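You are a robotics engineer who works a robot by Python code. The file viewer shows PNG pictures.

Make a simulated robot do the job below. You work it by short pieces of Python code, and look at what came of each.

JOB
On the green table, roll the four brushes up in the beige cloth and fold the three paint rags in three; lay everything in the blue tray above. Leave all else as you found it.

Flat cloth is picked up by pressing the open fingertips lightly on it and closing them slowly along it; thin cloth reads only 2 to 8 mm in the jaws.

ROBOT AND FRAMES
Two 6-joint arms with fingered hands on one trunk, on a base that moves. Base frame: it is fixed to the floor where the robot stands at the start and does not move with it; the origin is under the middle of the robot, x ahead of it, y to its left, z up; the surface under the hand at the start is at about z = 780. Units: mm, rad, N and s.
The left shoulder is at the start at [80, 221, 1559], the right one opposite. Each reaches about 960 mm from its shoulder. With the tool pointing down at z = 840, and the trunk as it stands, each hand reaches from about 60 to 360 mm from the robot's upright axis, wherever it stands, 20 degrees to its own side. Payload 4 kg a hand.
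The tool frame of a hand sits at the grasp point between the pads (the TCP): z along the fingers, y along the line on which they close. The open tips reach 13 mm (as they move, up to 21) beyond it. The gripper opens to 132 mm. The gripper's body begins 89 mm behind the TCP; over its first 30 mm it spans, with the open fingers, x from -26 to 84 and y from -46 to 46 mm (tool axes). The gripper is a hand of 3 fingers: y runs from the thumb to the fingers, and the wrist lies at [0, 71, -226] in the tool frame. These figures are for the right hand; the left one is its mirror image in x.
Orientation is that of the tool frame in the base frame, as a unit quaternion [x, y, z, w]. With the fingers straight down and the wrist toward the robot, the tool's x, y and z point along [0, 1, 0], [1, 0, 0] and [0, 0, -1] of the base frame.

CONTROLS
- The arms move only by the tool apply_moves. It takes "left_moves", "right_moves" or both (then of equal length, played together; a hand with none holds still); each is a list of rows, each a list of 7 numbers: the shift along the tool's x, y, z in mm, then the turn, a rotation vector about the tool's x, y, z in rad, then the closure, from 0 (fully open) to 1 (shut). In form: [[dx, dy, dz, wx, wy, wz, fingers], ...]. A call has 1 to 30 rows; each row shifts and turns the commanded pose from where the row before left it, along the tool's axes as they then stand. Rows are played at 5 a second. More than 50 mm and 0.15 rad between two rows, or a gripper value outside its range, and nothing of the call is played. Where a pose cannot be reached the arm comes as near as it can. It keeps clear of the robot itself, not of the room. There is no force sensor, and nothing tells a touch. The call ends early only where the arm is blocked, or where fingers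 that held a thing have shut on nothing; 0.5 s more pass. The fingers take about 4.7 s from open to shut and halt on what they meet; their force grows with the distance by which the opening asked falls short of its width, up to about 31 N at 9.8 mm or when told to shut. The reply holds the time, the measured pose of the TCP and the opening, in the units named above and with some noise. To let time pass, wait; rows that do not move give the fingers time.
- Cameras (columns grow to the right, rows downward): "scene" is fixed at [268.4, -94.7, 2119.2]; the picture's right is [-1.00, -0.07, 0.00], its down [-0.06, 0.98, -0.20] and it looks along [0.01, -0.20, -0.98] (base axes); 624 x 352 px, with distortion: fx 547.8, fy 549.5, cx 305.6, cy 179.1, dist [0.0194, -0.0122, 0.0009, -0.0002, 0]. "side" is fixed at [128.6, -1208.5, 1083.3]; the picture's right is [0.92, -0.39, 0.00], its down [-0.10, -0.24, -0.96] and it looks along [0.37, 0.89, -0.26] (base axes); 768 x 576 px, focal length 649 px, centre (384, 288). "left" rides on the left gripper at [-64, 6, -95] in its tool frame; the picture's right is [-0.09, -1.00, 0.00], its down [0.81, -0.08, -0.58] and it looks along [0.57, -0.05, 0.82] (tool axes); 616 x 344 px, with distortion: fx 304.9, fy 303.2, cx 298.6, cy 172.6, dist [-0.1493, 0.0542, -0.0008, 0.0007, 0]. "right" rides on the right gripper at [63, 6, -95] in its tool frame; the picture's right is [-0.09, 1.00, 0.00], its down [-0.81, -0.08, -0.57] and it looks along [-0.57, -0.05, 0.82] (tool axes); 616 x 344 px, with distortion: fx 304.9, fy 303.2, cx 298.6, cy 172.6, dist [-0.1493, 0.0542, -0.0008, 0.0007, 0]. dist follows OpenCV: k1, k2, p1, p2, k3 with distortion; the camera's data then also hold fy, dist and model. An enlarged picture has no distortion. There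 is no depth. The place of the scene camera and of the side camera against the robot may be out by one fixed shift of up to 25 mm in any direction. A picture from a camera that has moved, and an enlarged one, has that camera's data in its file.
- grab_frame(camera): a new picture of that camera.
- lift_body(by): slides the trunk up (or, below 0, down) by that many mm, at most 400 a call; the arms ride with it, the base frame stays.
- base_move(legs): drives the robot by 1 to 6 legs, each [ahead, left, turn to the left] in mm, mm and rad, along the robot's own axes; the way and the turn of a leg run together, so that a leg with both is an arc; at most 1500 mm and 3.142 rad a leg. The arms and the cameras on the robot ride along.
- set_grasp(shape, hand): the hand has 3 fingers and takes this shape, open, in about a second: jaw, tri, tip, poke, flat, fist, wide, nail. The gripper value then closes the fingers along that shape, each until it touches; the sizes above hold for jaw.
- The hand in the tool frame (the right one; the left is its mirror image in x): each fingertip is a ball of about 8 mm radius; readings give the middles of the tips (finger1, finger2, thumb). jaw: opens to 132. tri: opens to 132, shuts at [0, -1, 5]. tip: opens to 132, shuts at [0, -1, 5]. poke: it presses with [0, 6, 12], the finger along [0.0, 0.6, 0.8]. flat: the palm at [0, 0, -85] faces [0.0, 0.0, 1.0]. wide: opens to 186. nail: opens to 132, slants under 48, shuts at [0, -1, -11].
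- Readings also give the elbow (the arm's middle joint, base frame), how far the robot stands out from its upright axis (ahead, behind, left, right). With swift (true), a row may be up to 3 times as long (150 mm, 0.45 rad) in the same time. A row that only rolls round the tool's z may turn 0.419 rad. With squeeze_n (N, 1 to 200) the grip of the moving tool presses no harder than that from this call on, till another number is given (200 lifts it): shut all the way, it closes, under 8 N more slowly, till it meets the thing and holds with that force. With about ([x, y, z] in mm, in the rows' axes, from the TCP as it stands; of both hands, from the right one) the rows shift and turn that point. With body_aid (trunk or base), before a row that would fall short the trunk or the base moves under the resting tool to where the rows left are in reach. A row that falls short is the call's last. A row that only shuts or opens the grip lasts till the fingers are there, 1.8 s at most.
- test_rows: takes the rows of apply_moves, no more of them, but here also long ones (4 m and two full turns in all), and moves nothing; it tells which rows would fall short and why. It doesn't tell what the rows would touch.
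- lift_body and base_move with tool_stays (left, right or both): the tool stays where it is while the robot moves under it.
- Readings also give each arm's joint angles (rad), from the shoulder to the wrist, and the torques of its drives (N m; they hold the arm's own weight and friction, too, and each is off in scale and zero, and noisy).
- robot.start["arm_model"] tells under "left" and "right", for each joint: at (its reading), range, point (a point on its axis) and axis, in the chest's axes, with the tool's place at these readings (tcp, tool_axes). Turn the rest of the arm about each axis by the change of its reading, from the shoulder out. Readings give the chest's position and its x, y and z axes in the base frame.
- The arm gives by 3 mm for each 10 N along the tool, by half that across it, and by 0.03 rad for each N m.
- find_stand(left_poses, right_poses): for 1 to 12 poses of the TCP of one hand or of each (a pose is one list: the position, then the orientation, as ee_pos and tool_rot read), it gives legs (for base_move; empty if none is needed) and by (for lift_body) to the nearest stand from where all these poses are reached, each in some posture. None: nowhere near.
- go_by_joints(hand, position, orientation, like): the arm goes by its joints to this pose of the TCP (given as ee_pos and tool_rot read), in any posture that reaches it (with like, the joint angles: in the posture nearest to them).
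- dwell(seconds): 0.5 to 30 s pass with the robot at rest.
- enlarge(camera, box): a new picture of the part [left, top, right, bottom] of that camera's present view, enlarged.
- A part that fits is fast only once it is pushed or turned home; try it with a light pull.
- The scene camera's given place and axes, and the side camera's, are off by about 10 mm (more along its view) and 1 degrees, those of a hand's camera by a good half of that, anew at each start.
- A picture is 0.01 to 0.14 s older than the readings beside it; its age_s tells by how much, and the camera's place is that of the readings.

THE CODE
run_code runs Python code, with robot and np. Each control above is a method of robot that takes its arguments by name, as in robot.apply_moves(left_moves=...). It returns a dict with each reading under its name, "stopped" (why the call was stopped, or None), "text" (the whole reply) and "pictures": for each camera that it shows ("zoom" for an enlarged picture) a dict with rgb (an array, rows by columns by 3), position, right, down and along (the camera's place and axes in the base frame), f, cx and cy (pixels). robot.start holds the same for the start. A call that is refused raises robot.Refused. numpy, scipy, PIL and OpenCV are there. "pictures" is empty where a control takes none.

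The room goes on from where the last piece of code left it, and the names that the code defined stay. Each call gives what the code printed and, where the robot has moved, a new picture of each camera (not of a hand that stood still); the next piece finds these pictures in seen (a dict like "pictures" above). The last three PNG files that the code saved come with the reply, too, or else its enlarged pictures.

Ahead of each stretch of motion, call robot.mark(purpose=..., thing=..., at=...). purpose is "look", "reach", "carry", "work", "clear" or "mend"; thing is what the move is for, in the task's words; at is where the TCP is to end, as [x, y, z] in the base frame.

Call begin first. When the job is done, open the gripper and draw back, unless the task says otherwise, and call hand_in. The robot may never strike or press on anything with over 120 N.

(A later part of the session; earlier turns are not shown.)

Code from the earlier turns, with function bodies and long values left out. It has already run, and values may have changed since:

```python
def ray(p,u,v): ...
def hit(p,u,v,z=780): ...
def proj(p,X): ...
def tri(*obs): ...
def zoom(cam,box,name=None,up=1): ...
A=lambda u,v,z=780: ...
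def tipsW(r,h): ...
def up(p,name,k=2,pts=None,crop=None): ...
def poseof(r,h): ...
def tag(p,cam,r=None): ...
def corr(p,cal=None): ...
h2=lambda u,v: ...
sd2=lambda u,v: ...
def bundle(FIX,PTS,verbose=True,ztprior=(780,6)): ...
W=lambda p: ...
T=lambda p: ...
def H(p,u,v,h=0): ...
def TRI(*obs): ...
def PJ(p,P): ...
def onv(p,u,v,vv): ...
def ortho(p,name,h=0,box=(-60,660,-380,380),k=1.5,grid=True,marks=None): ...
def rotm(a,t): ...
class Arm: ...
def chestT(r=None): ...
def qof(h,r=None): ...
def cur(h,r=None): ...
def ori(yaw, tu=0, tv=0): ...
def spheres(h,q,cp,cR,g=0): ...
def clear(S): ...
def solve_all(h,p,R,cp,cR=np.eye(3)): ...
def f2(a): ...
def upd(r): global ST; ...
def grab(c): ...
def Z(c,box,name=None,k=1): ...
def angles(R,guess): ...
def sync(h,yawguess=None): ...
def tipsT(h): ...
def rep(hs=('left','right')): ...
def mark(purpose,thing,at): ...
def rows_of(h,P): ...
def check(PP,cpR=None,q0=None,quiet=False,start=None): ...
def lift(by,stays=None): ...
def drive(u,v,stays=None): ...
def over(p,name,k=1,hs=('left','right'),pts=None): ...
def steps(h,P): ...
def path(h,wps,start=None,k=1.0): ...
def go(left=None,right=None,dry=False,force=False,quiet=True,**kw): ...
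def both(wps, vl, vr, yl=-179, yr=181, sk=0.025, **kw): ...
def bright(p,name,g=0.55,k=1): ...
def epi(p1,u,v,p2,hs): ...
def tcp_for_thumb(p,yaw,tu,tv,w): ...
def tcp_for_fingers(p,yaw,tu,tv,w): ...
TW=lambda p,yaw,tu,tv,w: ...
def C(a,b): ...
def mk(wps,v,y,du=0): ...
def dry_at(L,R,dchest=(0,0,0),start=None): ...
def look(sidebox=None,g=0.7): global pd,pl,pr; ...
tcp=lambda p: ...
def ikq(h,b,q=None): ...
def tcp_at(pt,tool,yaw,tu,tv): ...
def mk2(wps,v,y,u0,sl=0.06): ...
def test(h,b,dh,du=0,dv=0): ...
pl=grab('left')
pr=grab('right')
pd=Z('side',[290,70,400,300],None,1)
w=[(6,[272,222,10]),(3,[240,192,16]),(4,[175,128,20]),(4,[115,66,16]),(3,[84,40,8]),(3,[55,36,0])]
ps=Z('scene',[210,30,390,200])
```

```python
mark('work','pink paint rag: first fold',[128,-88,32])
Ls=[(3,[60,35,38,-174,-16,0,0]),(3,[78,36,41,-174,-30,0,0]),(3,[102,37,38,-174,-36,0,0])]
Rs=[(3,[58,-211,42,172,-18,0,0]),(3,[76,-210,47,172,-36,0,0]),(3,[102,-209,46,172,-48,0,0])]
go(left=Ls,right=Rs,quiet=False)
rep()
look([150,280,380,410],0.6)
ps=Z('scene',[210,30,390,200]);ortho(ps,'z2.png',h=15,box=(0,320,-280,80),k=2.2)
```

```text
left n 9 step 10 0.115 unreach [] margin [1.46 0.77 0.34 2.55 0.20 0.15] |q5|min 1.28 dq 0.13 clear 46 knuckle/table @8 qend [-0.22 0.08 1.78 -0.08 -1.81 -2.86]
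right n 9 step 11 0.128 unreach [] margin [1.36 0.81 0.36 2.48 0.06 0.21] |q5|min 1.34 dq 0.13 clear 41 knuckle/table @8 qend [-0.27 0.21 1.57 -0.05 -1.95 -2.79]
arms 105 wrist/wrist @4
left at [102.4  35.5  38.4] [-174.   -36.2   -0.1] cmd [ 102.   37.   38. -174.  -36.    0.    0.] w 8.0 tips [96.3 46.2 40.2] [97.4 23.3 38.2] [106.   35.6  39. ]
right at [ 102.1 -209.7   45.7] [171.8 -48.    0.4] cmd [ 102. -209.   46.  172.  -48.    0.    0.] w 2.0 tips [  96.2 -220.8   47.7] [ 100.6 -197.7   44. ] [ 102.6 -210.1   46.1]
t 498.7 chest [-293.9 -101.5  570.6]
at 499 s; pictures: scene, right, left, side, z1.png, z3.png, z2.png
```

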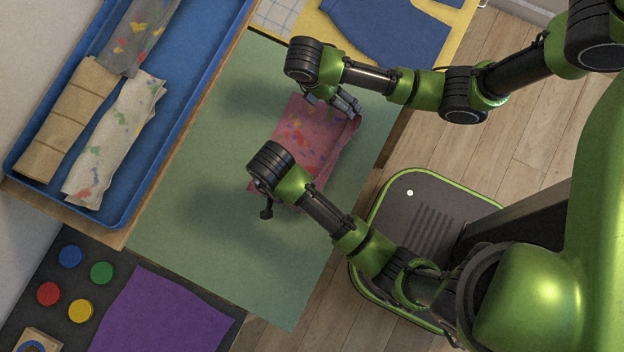

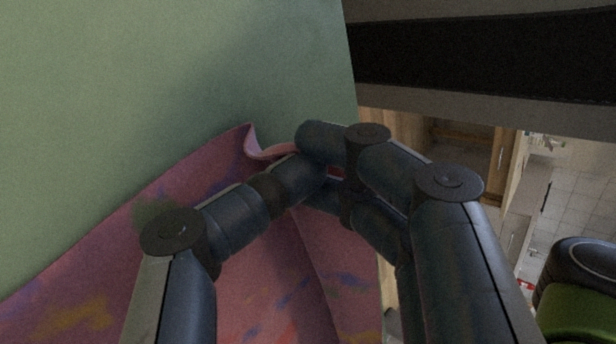

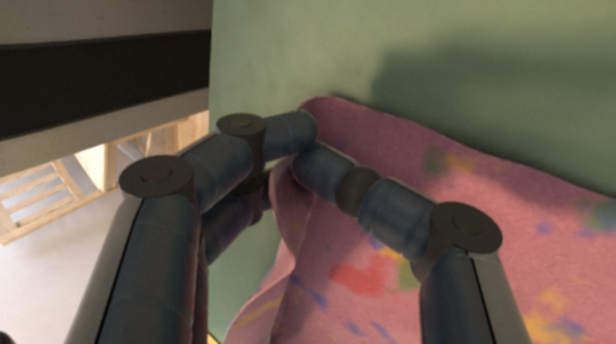

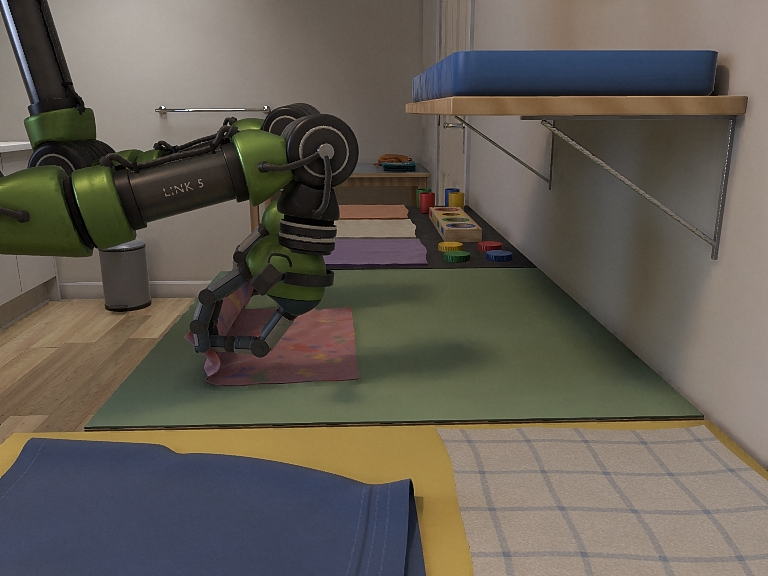

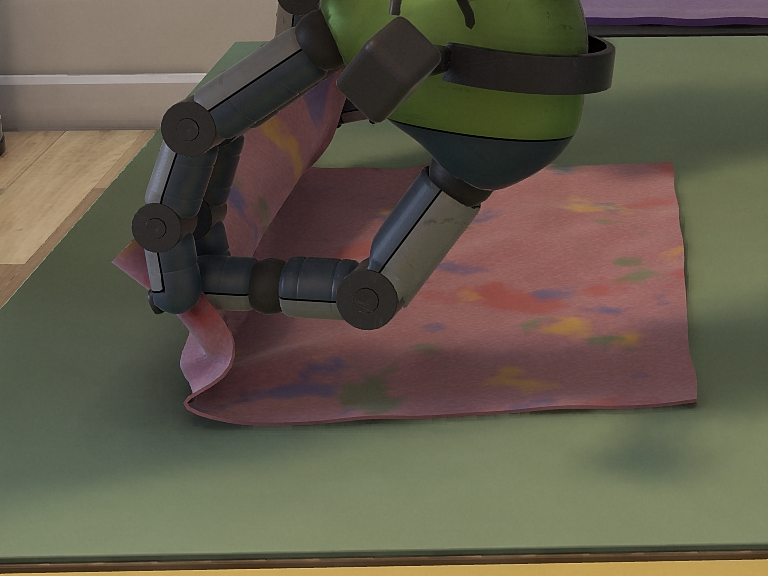

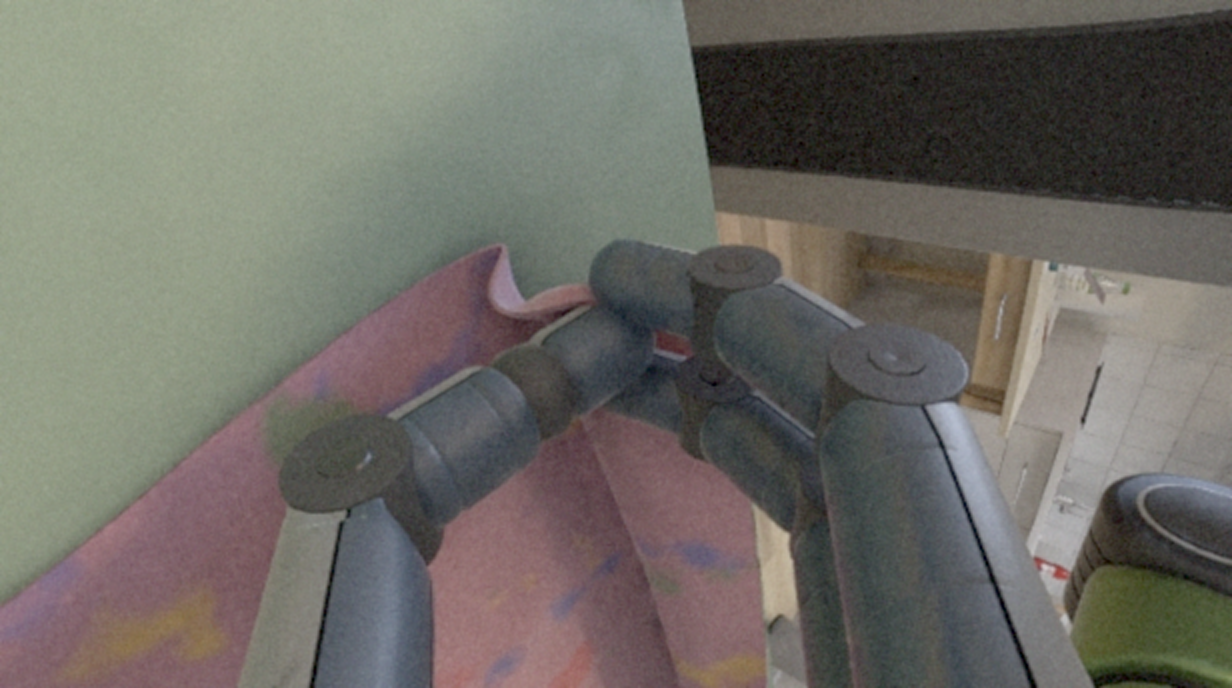

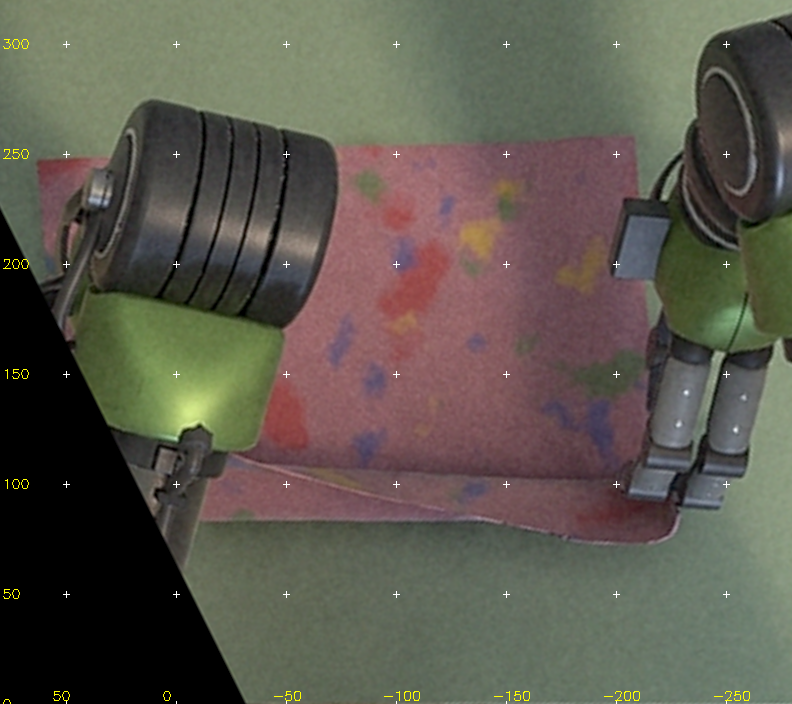

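```python
go(left=[(4,[126,38,29,-174,-36,0,0])],right=[(4,[131,-208,32,172,-48,0,0])],quiet=False)
rep()
look([150,280,380,410],0.6)
ps=Z('scene',[210,30,390,200]);ortho(ps,'z2.png',h=12,box=(0,320,-280,80),k=2.2)
```

```text
left n 4 step 9 0.000 unreach [] margin [1.65 1.24 0.79 2.78 0.20 0.14] |q5|min 1.77 dq 0.03 clear 37 knuckle/table @3 qend [-0.21 0.13 1.69 -0.08 -1.77 -2.87]
right n 4 step 11 0.000 unreach [] margin [1.60 1.37 1.01 2.81 0.07 0.20] |q5|min 1.88 dq 0.05 clear 27 knuckle/table @3 qend [-0.26 0.28 1.44 -0.05 -1.88 -2.80]
arms 110 wrist/wrist @0
left at [126.5  36.6  29.5] [-174.   -36.1   -0. ] cmd [ 126.   38.   29. -174.  -36.    0.    0.] w 8.0 tips [120.4  47.3  31.3] [121.5  24.4  29.3] [130.1  36.7  30.1]
right at [ 131.6 -208.5   31.3] [171.8 -47.9   0.3] cmd [ 131. -208.   32.  172.  -48.    0.    0.] w 2.0 tips [ 125.7 -219.5   33.3] [ 130.1 -196.4   29.6] [ 132.1 -208.8   31.7]
t 500.3 chest [-294.1 -101.5  570.6]
at 500 s; pictures: scene, right, left, side, z1.png, z3.png, z2.png
```

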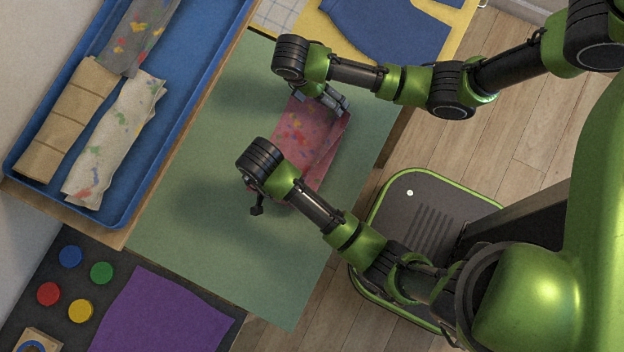

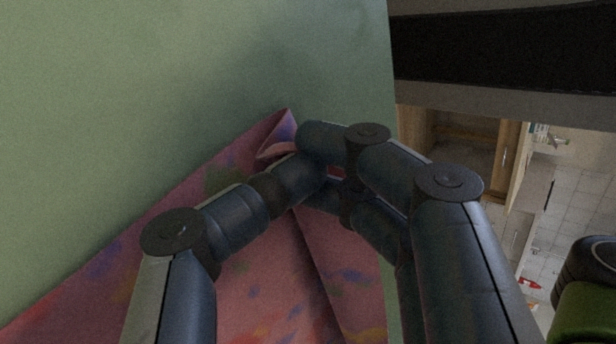

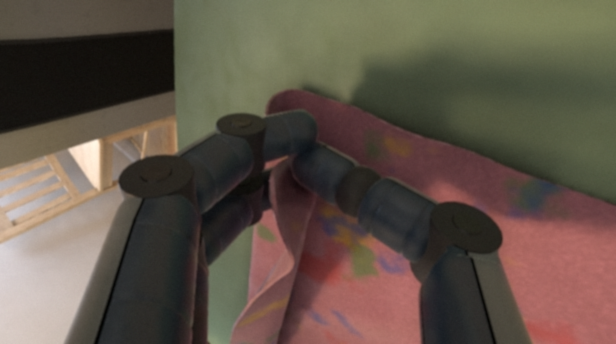

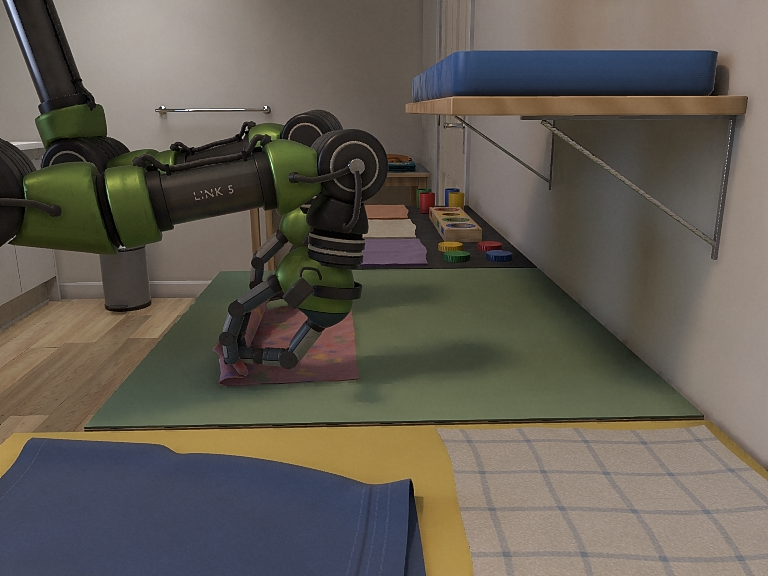

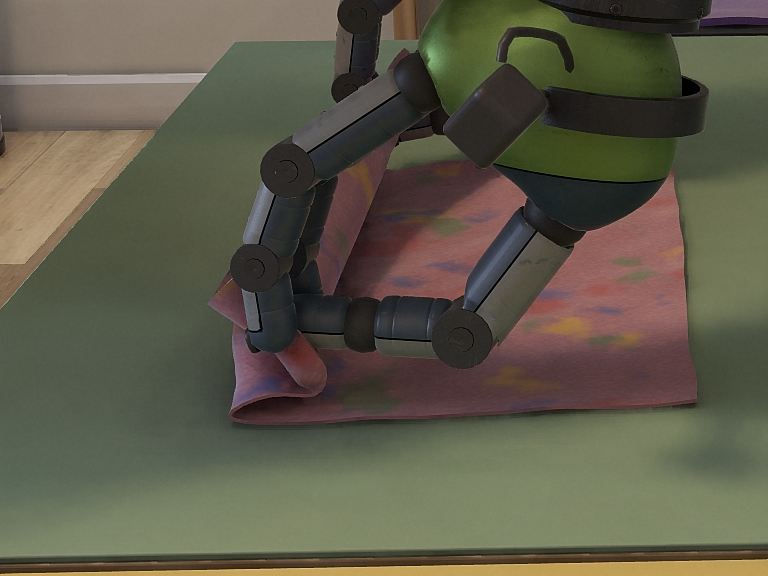

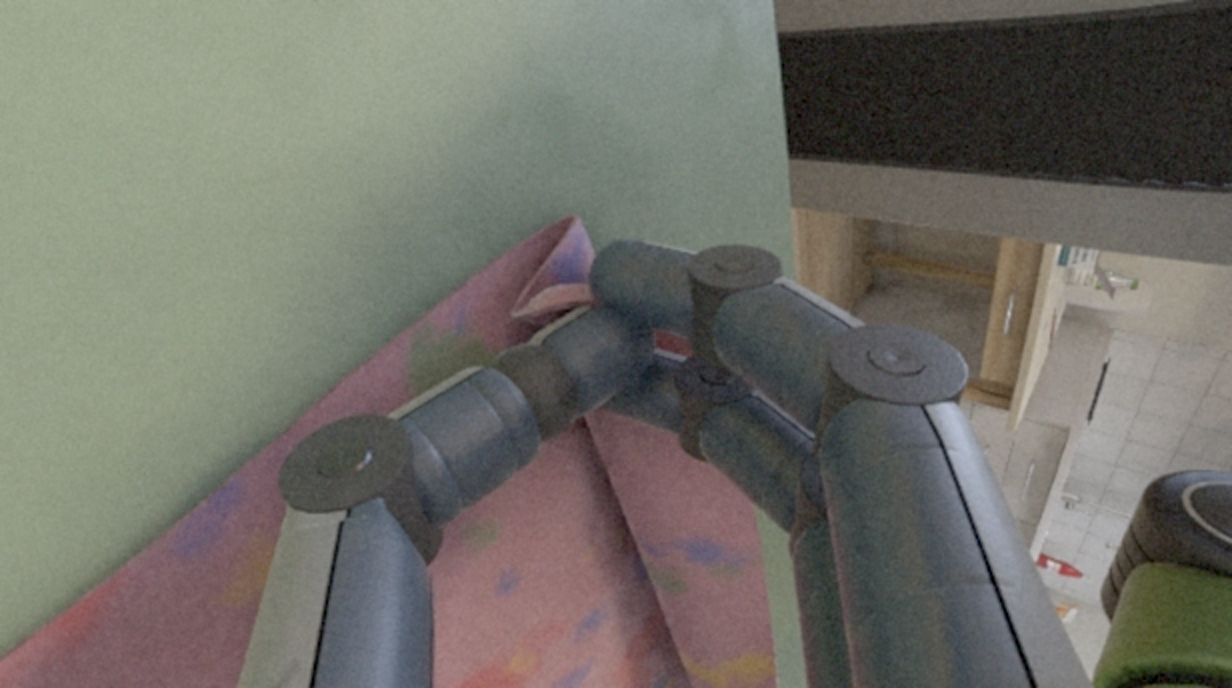

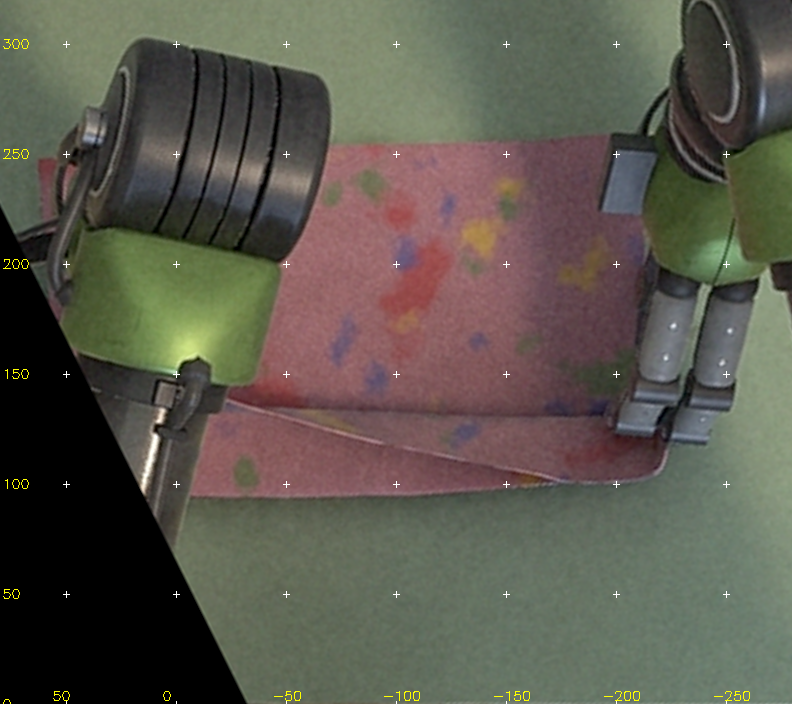

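```python
mark('clear','pink paint rag: let go of first flap',[225,38,62])
Ls=mk([(4,[131,30,-20,17]),(4,[148,27,-7,39]),(3,[165,27,-2,56]),(3,[190,28,0,56]),(3,[210,48,0,50]),(3,[228,60,0,40])],38,-174)
Rs=[(4,[120,-208,33,172,-48,0,0])]
go(left=Ls,right=Rs,quiet=False)
rep()
look([150,280,380,410],0.6)
ps=Z('scene',[210,30,390,200]);ortho(ps,'z2.png',h=12,box=(0,320,-280,80),k=2.2)
```

```text
left n 20 step 11 0.092 unreach [] margin [1.59 1.03 0.58 2.61 0.25 0.14] |q5|min 1.20 dq 0.07 clear 38 knuckle/table @0 qend [-0.23 0.04 1.90 -0.23 -1.28 -2.81]
right n 20 step 4 0.000 unreach [] margin [1.60 1.41 1.09 2.81 0.11 0.21] |q5|min 1.88 dq 0.02 clear 27 knuckle/table @0 qend [-0.26 0.26 1.48 -0.05 -1.90 -2.79]
arms 113 wrist/wrist @0
left at [228.1  36.4  59.8] [-174.    -0.2   -0.1] cmd [ 228.   38.   60. -174.    0.    0.   40.] w 38.8 tips [199.9  44.5  54.8] [200.8  21.5  53.7] [256.5  39.4  55.4]
right at [ 120.6 -208.6   32.4] [171.9 -47.8   0.2] cmd [ 120. -208.   33.  172.  -48.    0.    0.] w 2.0 tips [ 114.7 -219.6   34.4] [ 119.1 -196.5   30.7] [ 121.1 -208.9   32.8]
t 504.7 chest [-294.2 -101.5  570.6]
at 505 s; pictures: scene, right, left, side, z1.png, z3.png, z2.png
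```

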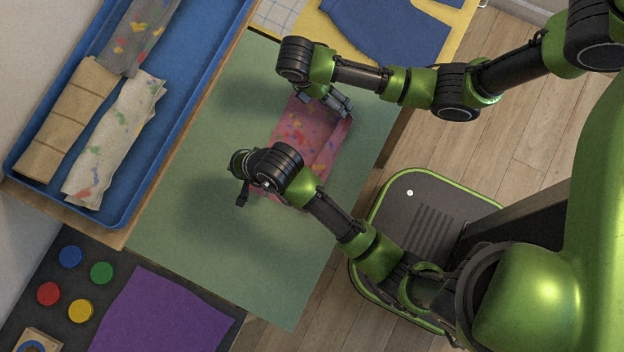

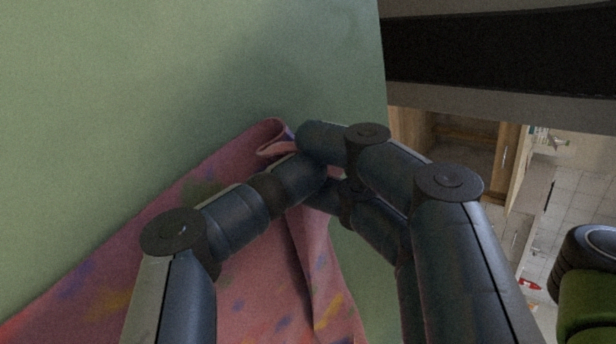

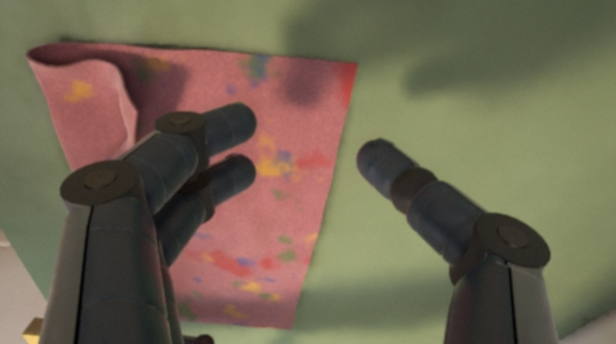

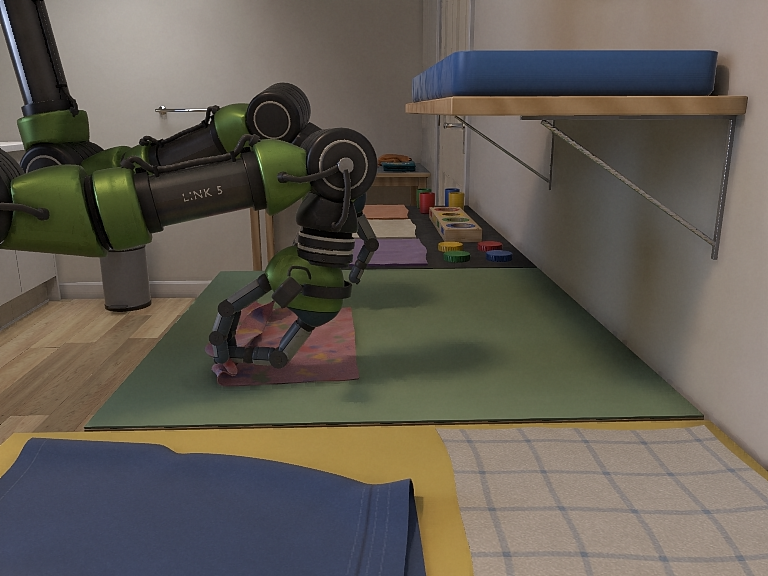

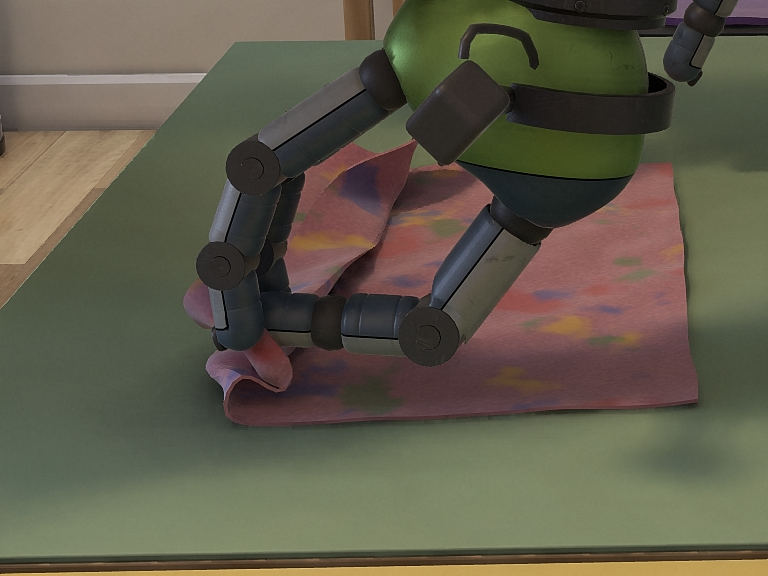

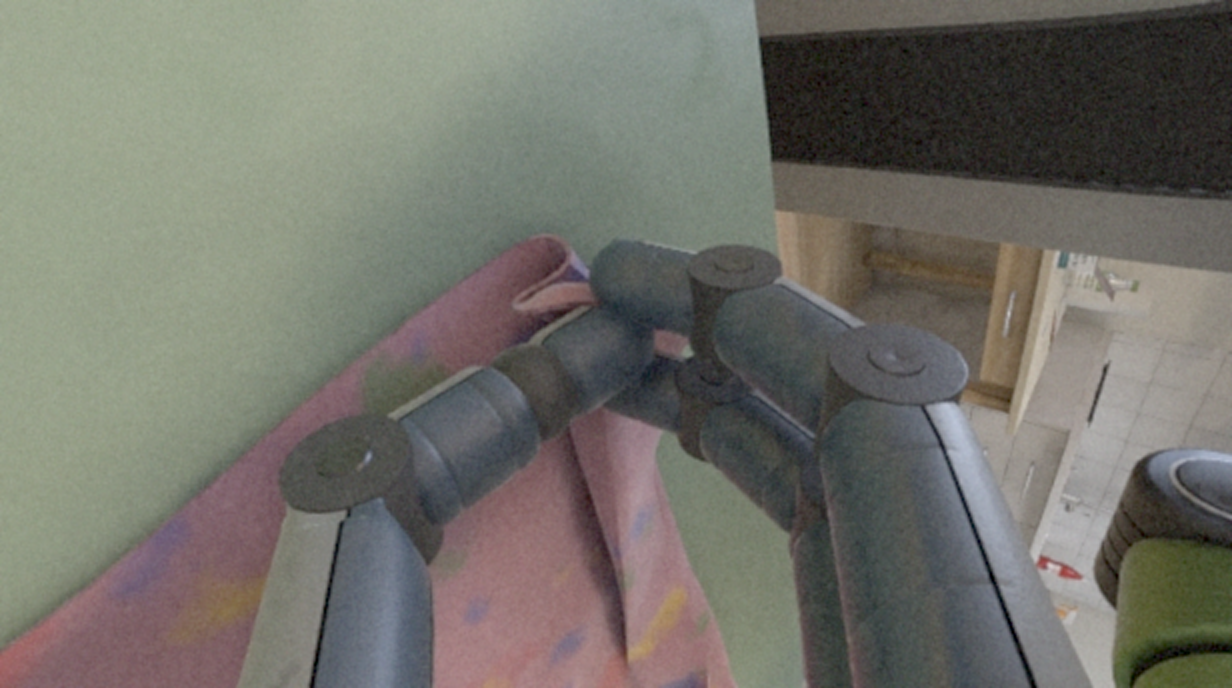

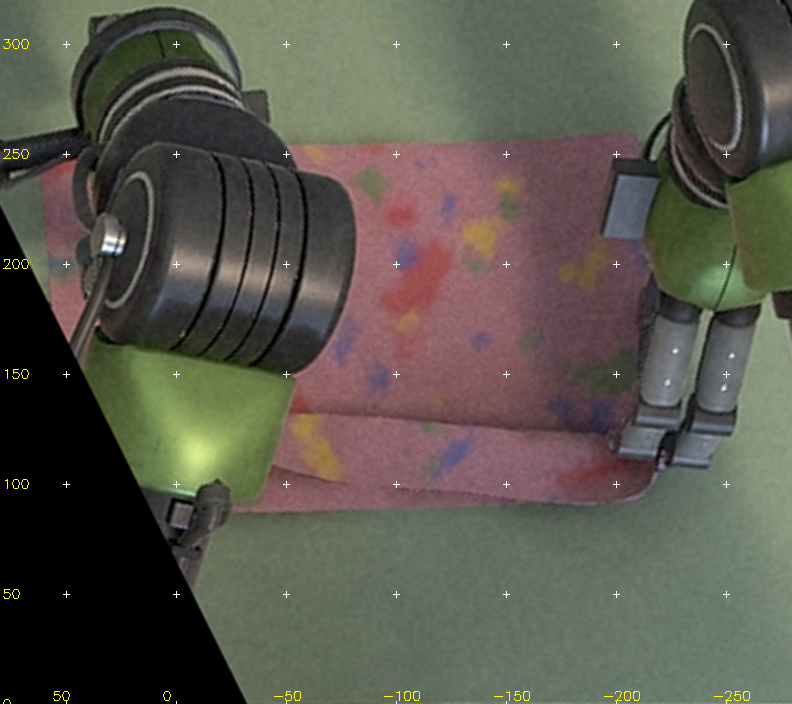

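```python
mark('clear','pink paint rag: let go of first flap',[118,-200,72])
go(right=[(4,[123,-208,36,172,-46,0,18]),(3,[130,-207,56,172,-34,0,32]),(4,[118,-200,74,174,-6,0,50])],quiet=False)
rep()
look([170,290,380,410],0.6)
ps=Z('scene',[210,30,390,200]);ortho(ps,'z2.png',h=12,box=(0,320,-280,80),k=2.2)
```

```text
right n 13 step 7 0.137 unreach [] margin [1.45 1.03 0.43 2.57 0.11 0.21] |q5|min 1.49 dq 0.12 clear 28 knuckle/table @0 qend [-0.42 -0.12 2.14 -0.29 -1.49 -2.68]
arms 103 wrist/wrist @9
left at [228.1  36.4  59.6] [-174.    -0.2   -0.1] cmd [ 228.   38.   60. -174.    0.    0.   40.] w 38.8 tips [199.9  44.5  54.6] [200.8  21.5  53.5] [256.5  39.4  55.2]
right at [ 118.2 -200.5   74. ] [174.   -6.1   0.2] cmd [ 118. -200.   74.  174.   -6.    0.   50.] w 49.2 tips [  83.5 -208.4   71.9] [  87.4 -184.6   72.4] [ 151.5 -203.5   66.2]
t 507.8 chest [-295.2 -101.6  570.6]
at 508 s; pictures: scene, right, side, z1.png, z3.png, z2.png
```

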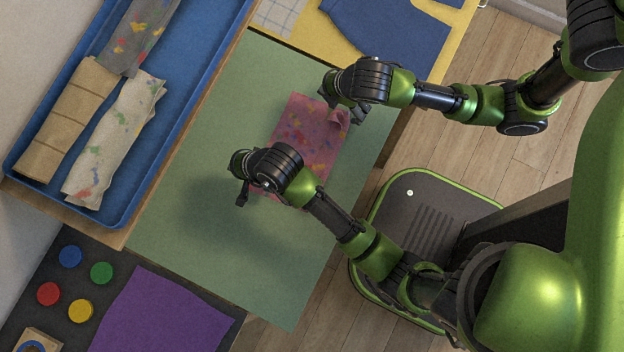

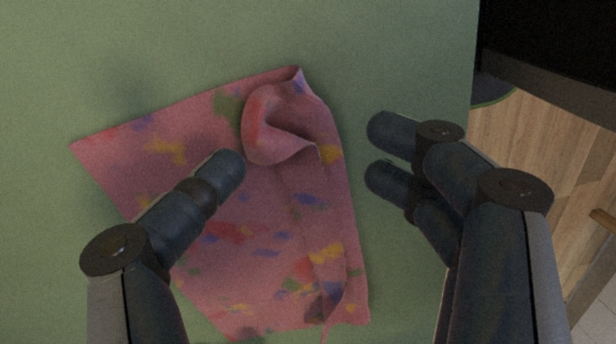

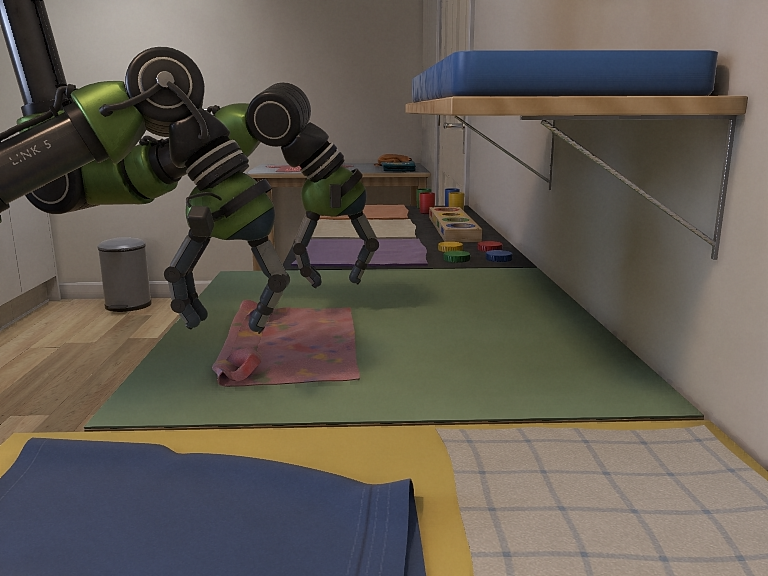

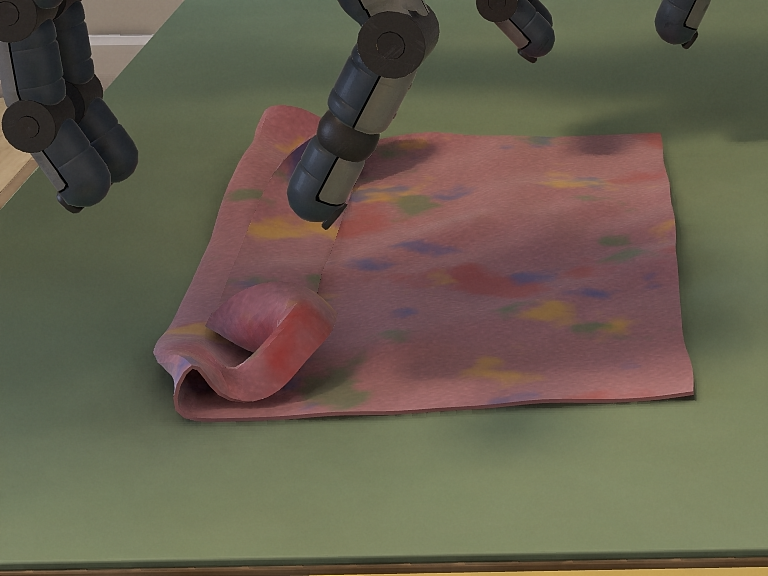

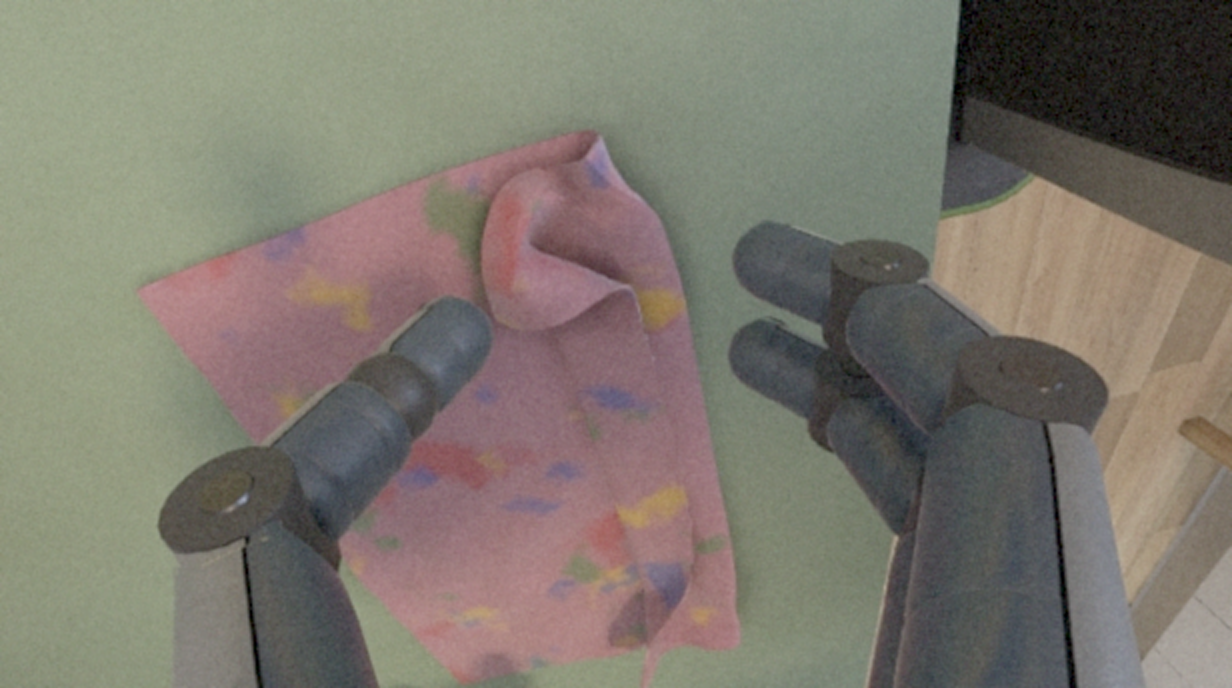

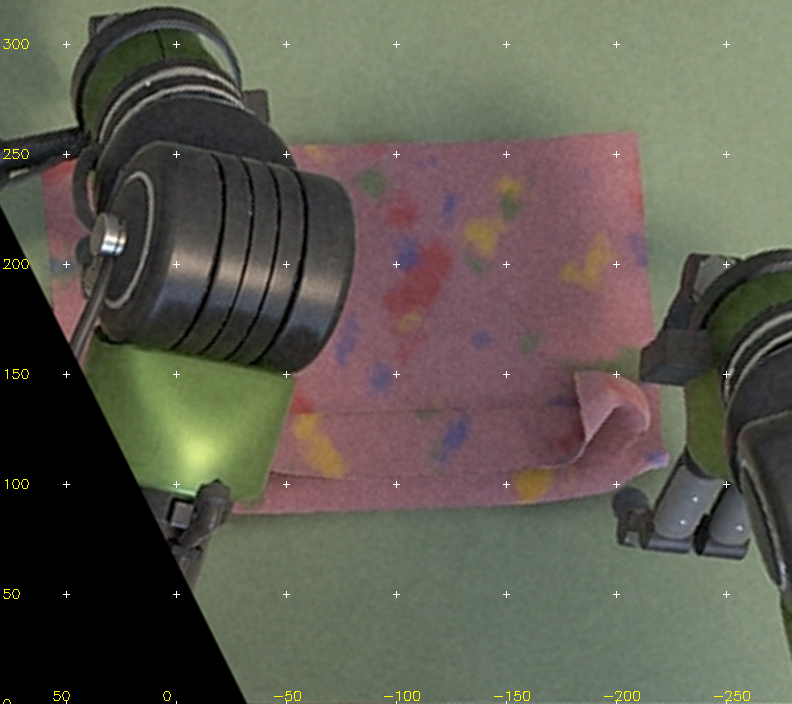

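```python
pzr=Z('right',[215,55,355,185]);bright(pzr,'z1.png',0.6,2)
pzl=Z('left',[15,25,205,185]);bright(pzl,'z2.png',0.7,2)
pd=Z('side',[200,335,280,395],None,1);bright(pd,'z3.png',0.6,1.3)
```

```text
at 508 s; pictures: z1.png, z2.png, z3.png
```

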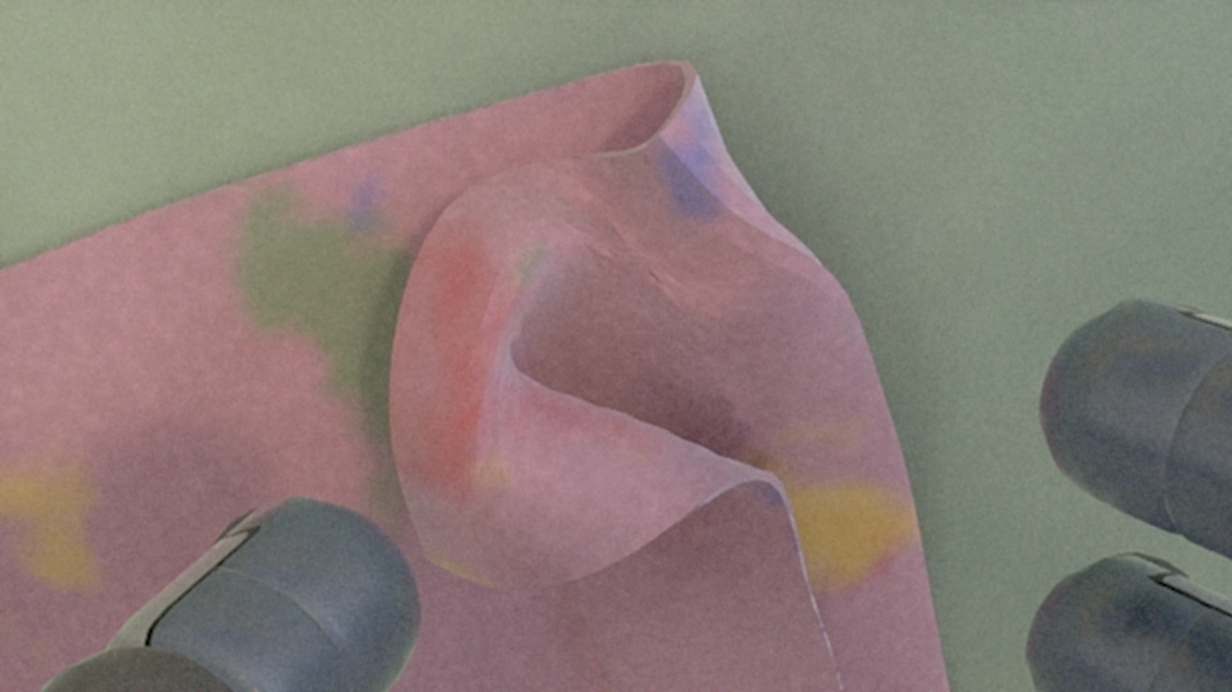

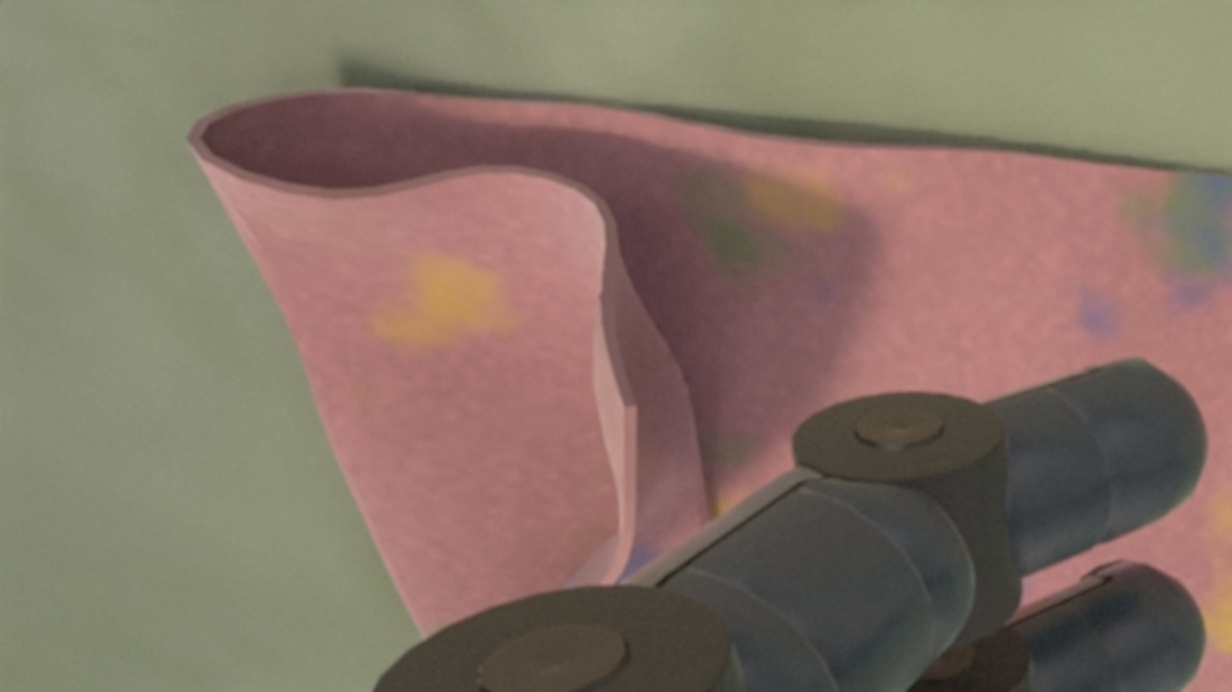

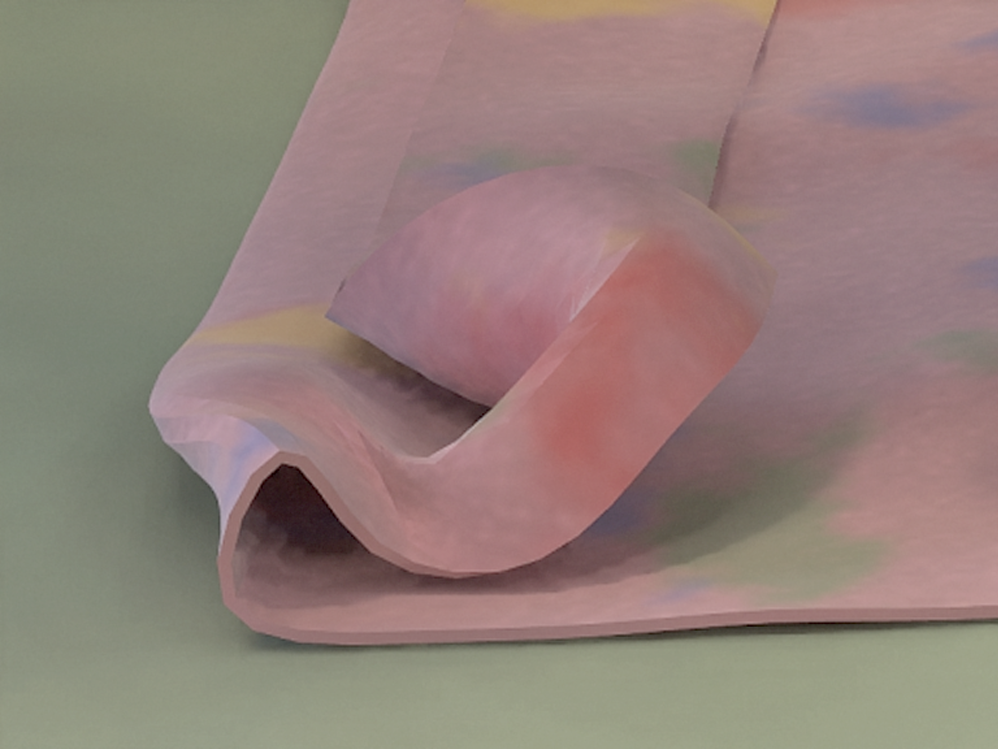

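```python
k=1.3
for n,a,b in[('tip',(428,558),(776,275)),('topedge',(560,582),(590,168)),('side',(392,380),(700,400)),('kink',(778,482),(330,315)),('valley',(513,350),(495,410)),('ridge',(492,475),(622,243)),('fold',(690,63),(222,570))]:
    print(n,TRI((pzr,a[0]/2,a[1]/2),(pd,b[0]/k,b[1]/k)))
pzr2=Z('right',[280,270,380,344]);bright(pzr2,'z1.png',0.6,2)
pd2=Z('side',[230,285,300,335],None,1);bright(pd2,'z2.png',0.6,1)
for hh in(30,40,50): print(hh,H(pzl,315,202,hh),np.round(PJ(pzr2,H(pzl,315,202,hh))*2),np.round(PJ(pd2,H(pzl,315,202,hh))))
```

```text
tip (array([ 150.8, -179.1,   17.4]), array([0.1, 0.1]))
topedge (array([ 135. , -178.7,   28.2]), array([0.5, 0.5]))
side (array([ 147.7, -200.6,   14.3]), array([0.7, 0.7]))
kink (array([ 109. , -175.6,   12.8]), array([0.2, 0.2]))
valley (array([ 131.8, -201.7,   14.7]), array([2.8, 2.8]))
ridge (array([ 139.4, -192. ,   25.8]), array([0., 0.]))
fold (array([ 109.1, -224.4,    8.6]), array([0.2, 0.2]))
30 [138.2  25.9  30. ] [[556. 583.]] [[479. 145.]]
40 [144.   31.6  40. ] [[529. 710.]] [[525.  60.]]
50 [149.8  37.3  50. ] [[501. 842.]] [[570. -25.]]
at 508 s; pictures: z1.png, z2.png
```

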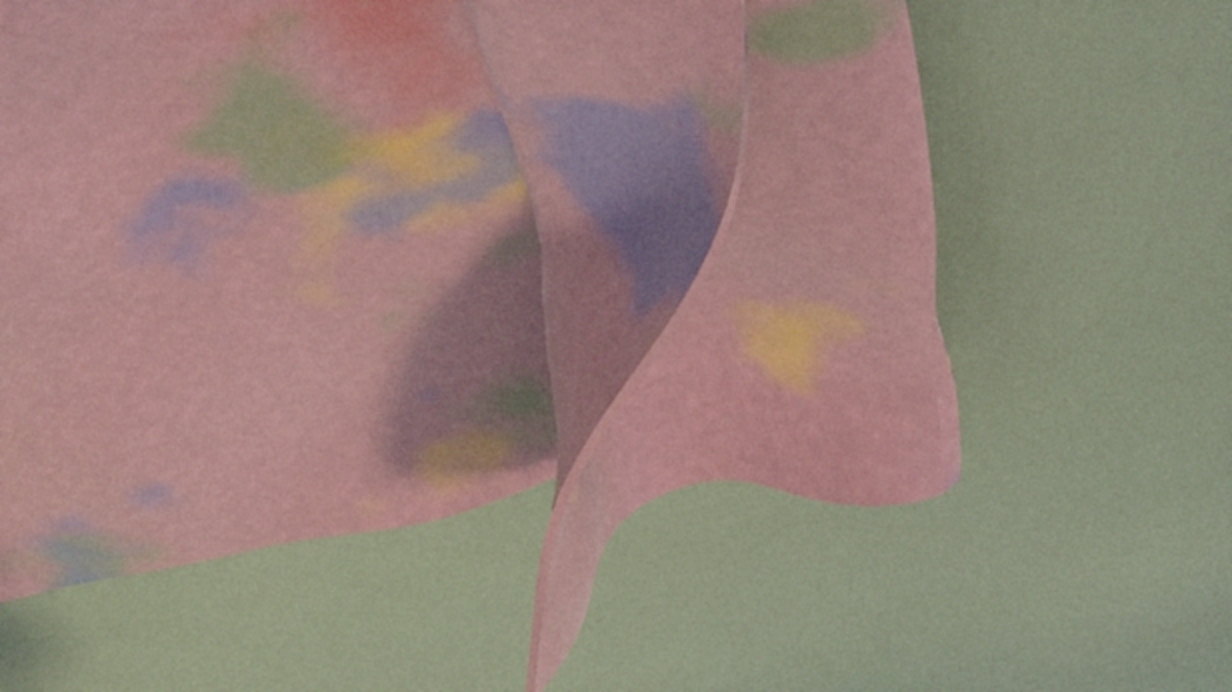

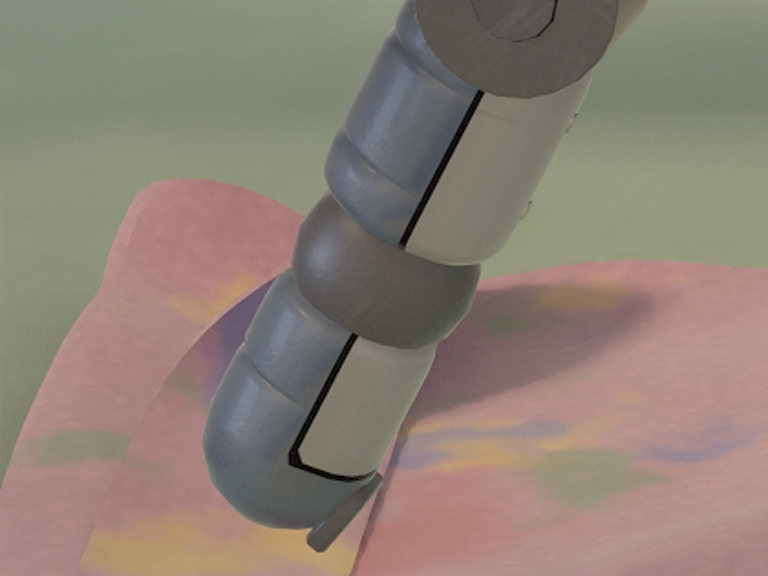

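```python
mark('mend','pink paint rag: turned-back lip of first flap',[137,-192,22])
Ls=[(4,[160,28,66,-174,-6,0,28]),(3,[139,27,58,-174,-10,0,24]),(3,[139,27,33,-174,-10,0,24]),(8,[139,27,32,-174,-10,0,0]),(2,[None])]
Rs=[(4,[140,-193,56,177,-18,0,32]),(3,[143,-192,38,178,-20,0,28]),(3,[142.5,-192,23.5,178,-20,0,28]),(4,[139,-192,20.5,178,-20,0,13]),(4,[136,-192,21,178,-20,0,0]),(2,[None])]
go(left=Ls,right=Rs,quiet=False,squeeze_n=200)
rep()
look([170,290,380,410],0.6)
```

```text
left n 20 step 23 0.034 unreach [] margin [1.57 1.07 0.52 2.63 0.52 0.19] |q5|min 1.30 dq 0.05 clear 63 knuckle/table @12 qend [-0.30 -0.09 1.98 -0.22 -1.41 -2.76]
right n 20 step 10 0.073 unreach [] margin [1.46 1.05 0.46 2.59 0.40 0.21] |q5|min 1.51 dq 0.08 clear 42 knuckle/table @12 qend [-0.35 0.03 1.82 -0.14 -1.53 -2.78]
arms 88 wrist/wrist @3
left at [138.4  25.5  32.3] [-173.8  -10.1   -0.2] cmd [ 139.   27.   32. -174.  -10.    0.    0.] w 6.8 tips [131.3  37.1  31.9] [134.2  12.6  30.2] [142.1  26.3  31.3]
right at [ 137.  -191.8   20.8] [178.  -19.9  -0. ] cmd [ 136. -192.   21.  178.  -20.    0.    0.] w 7.2 tips [ 129.3 -203.8   19.9] [ 130.1 -179.3   20. ] [ 140.8 -192.5   19.5]
t 512.1 chest [-295.  -101.5  570.6]
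at 512 s; pictures: scene, right, left, side, z1.png, z2.png, z3.png
```

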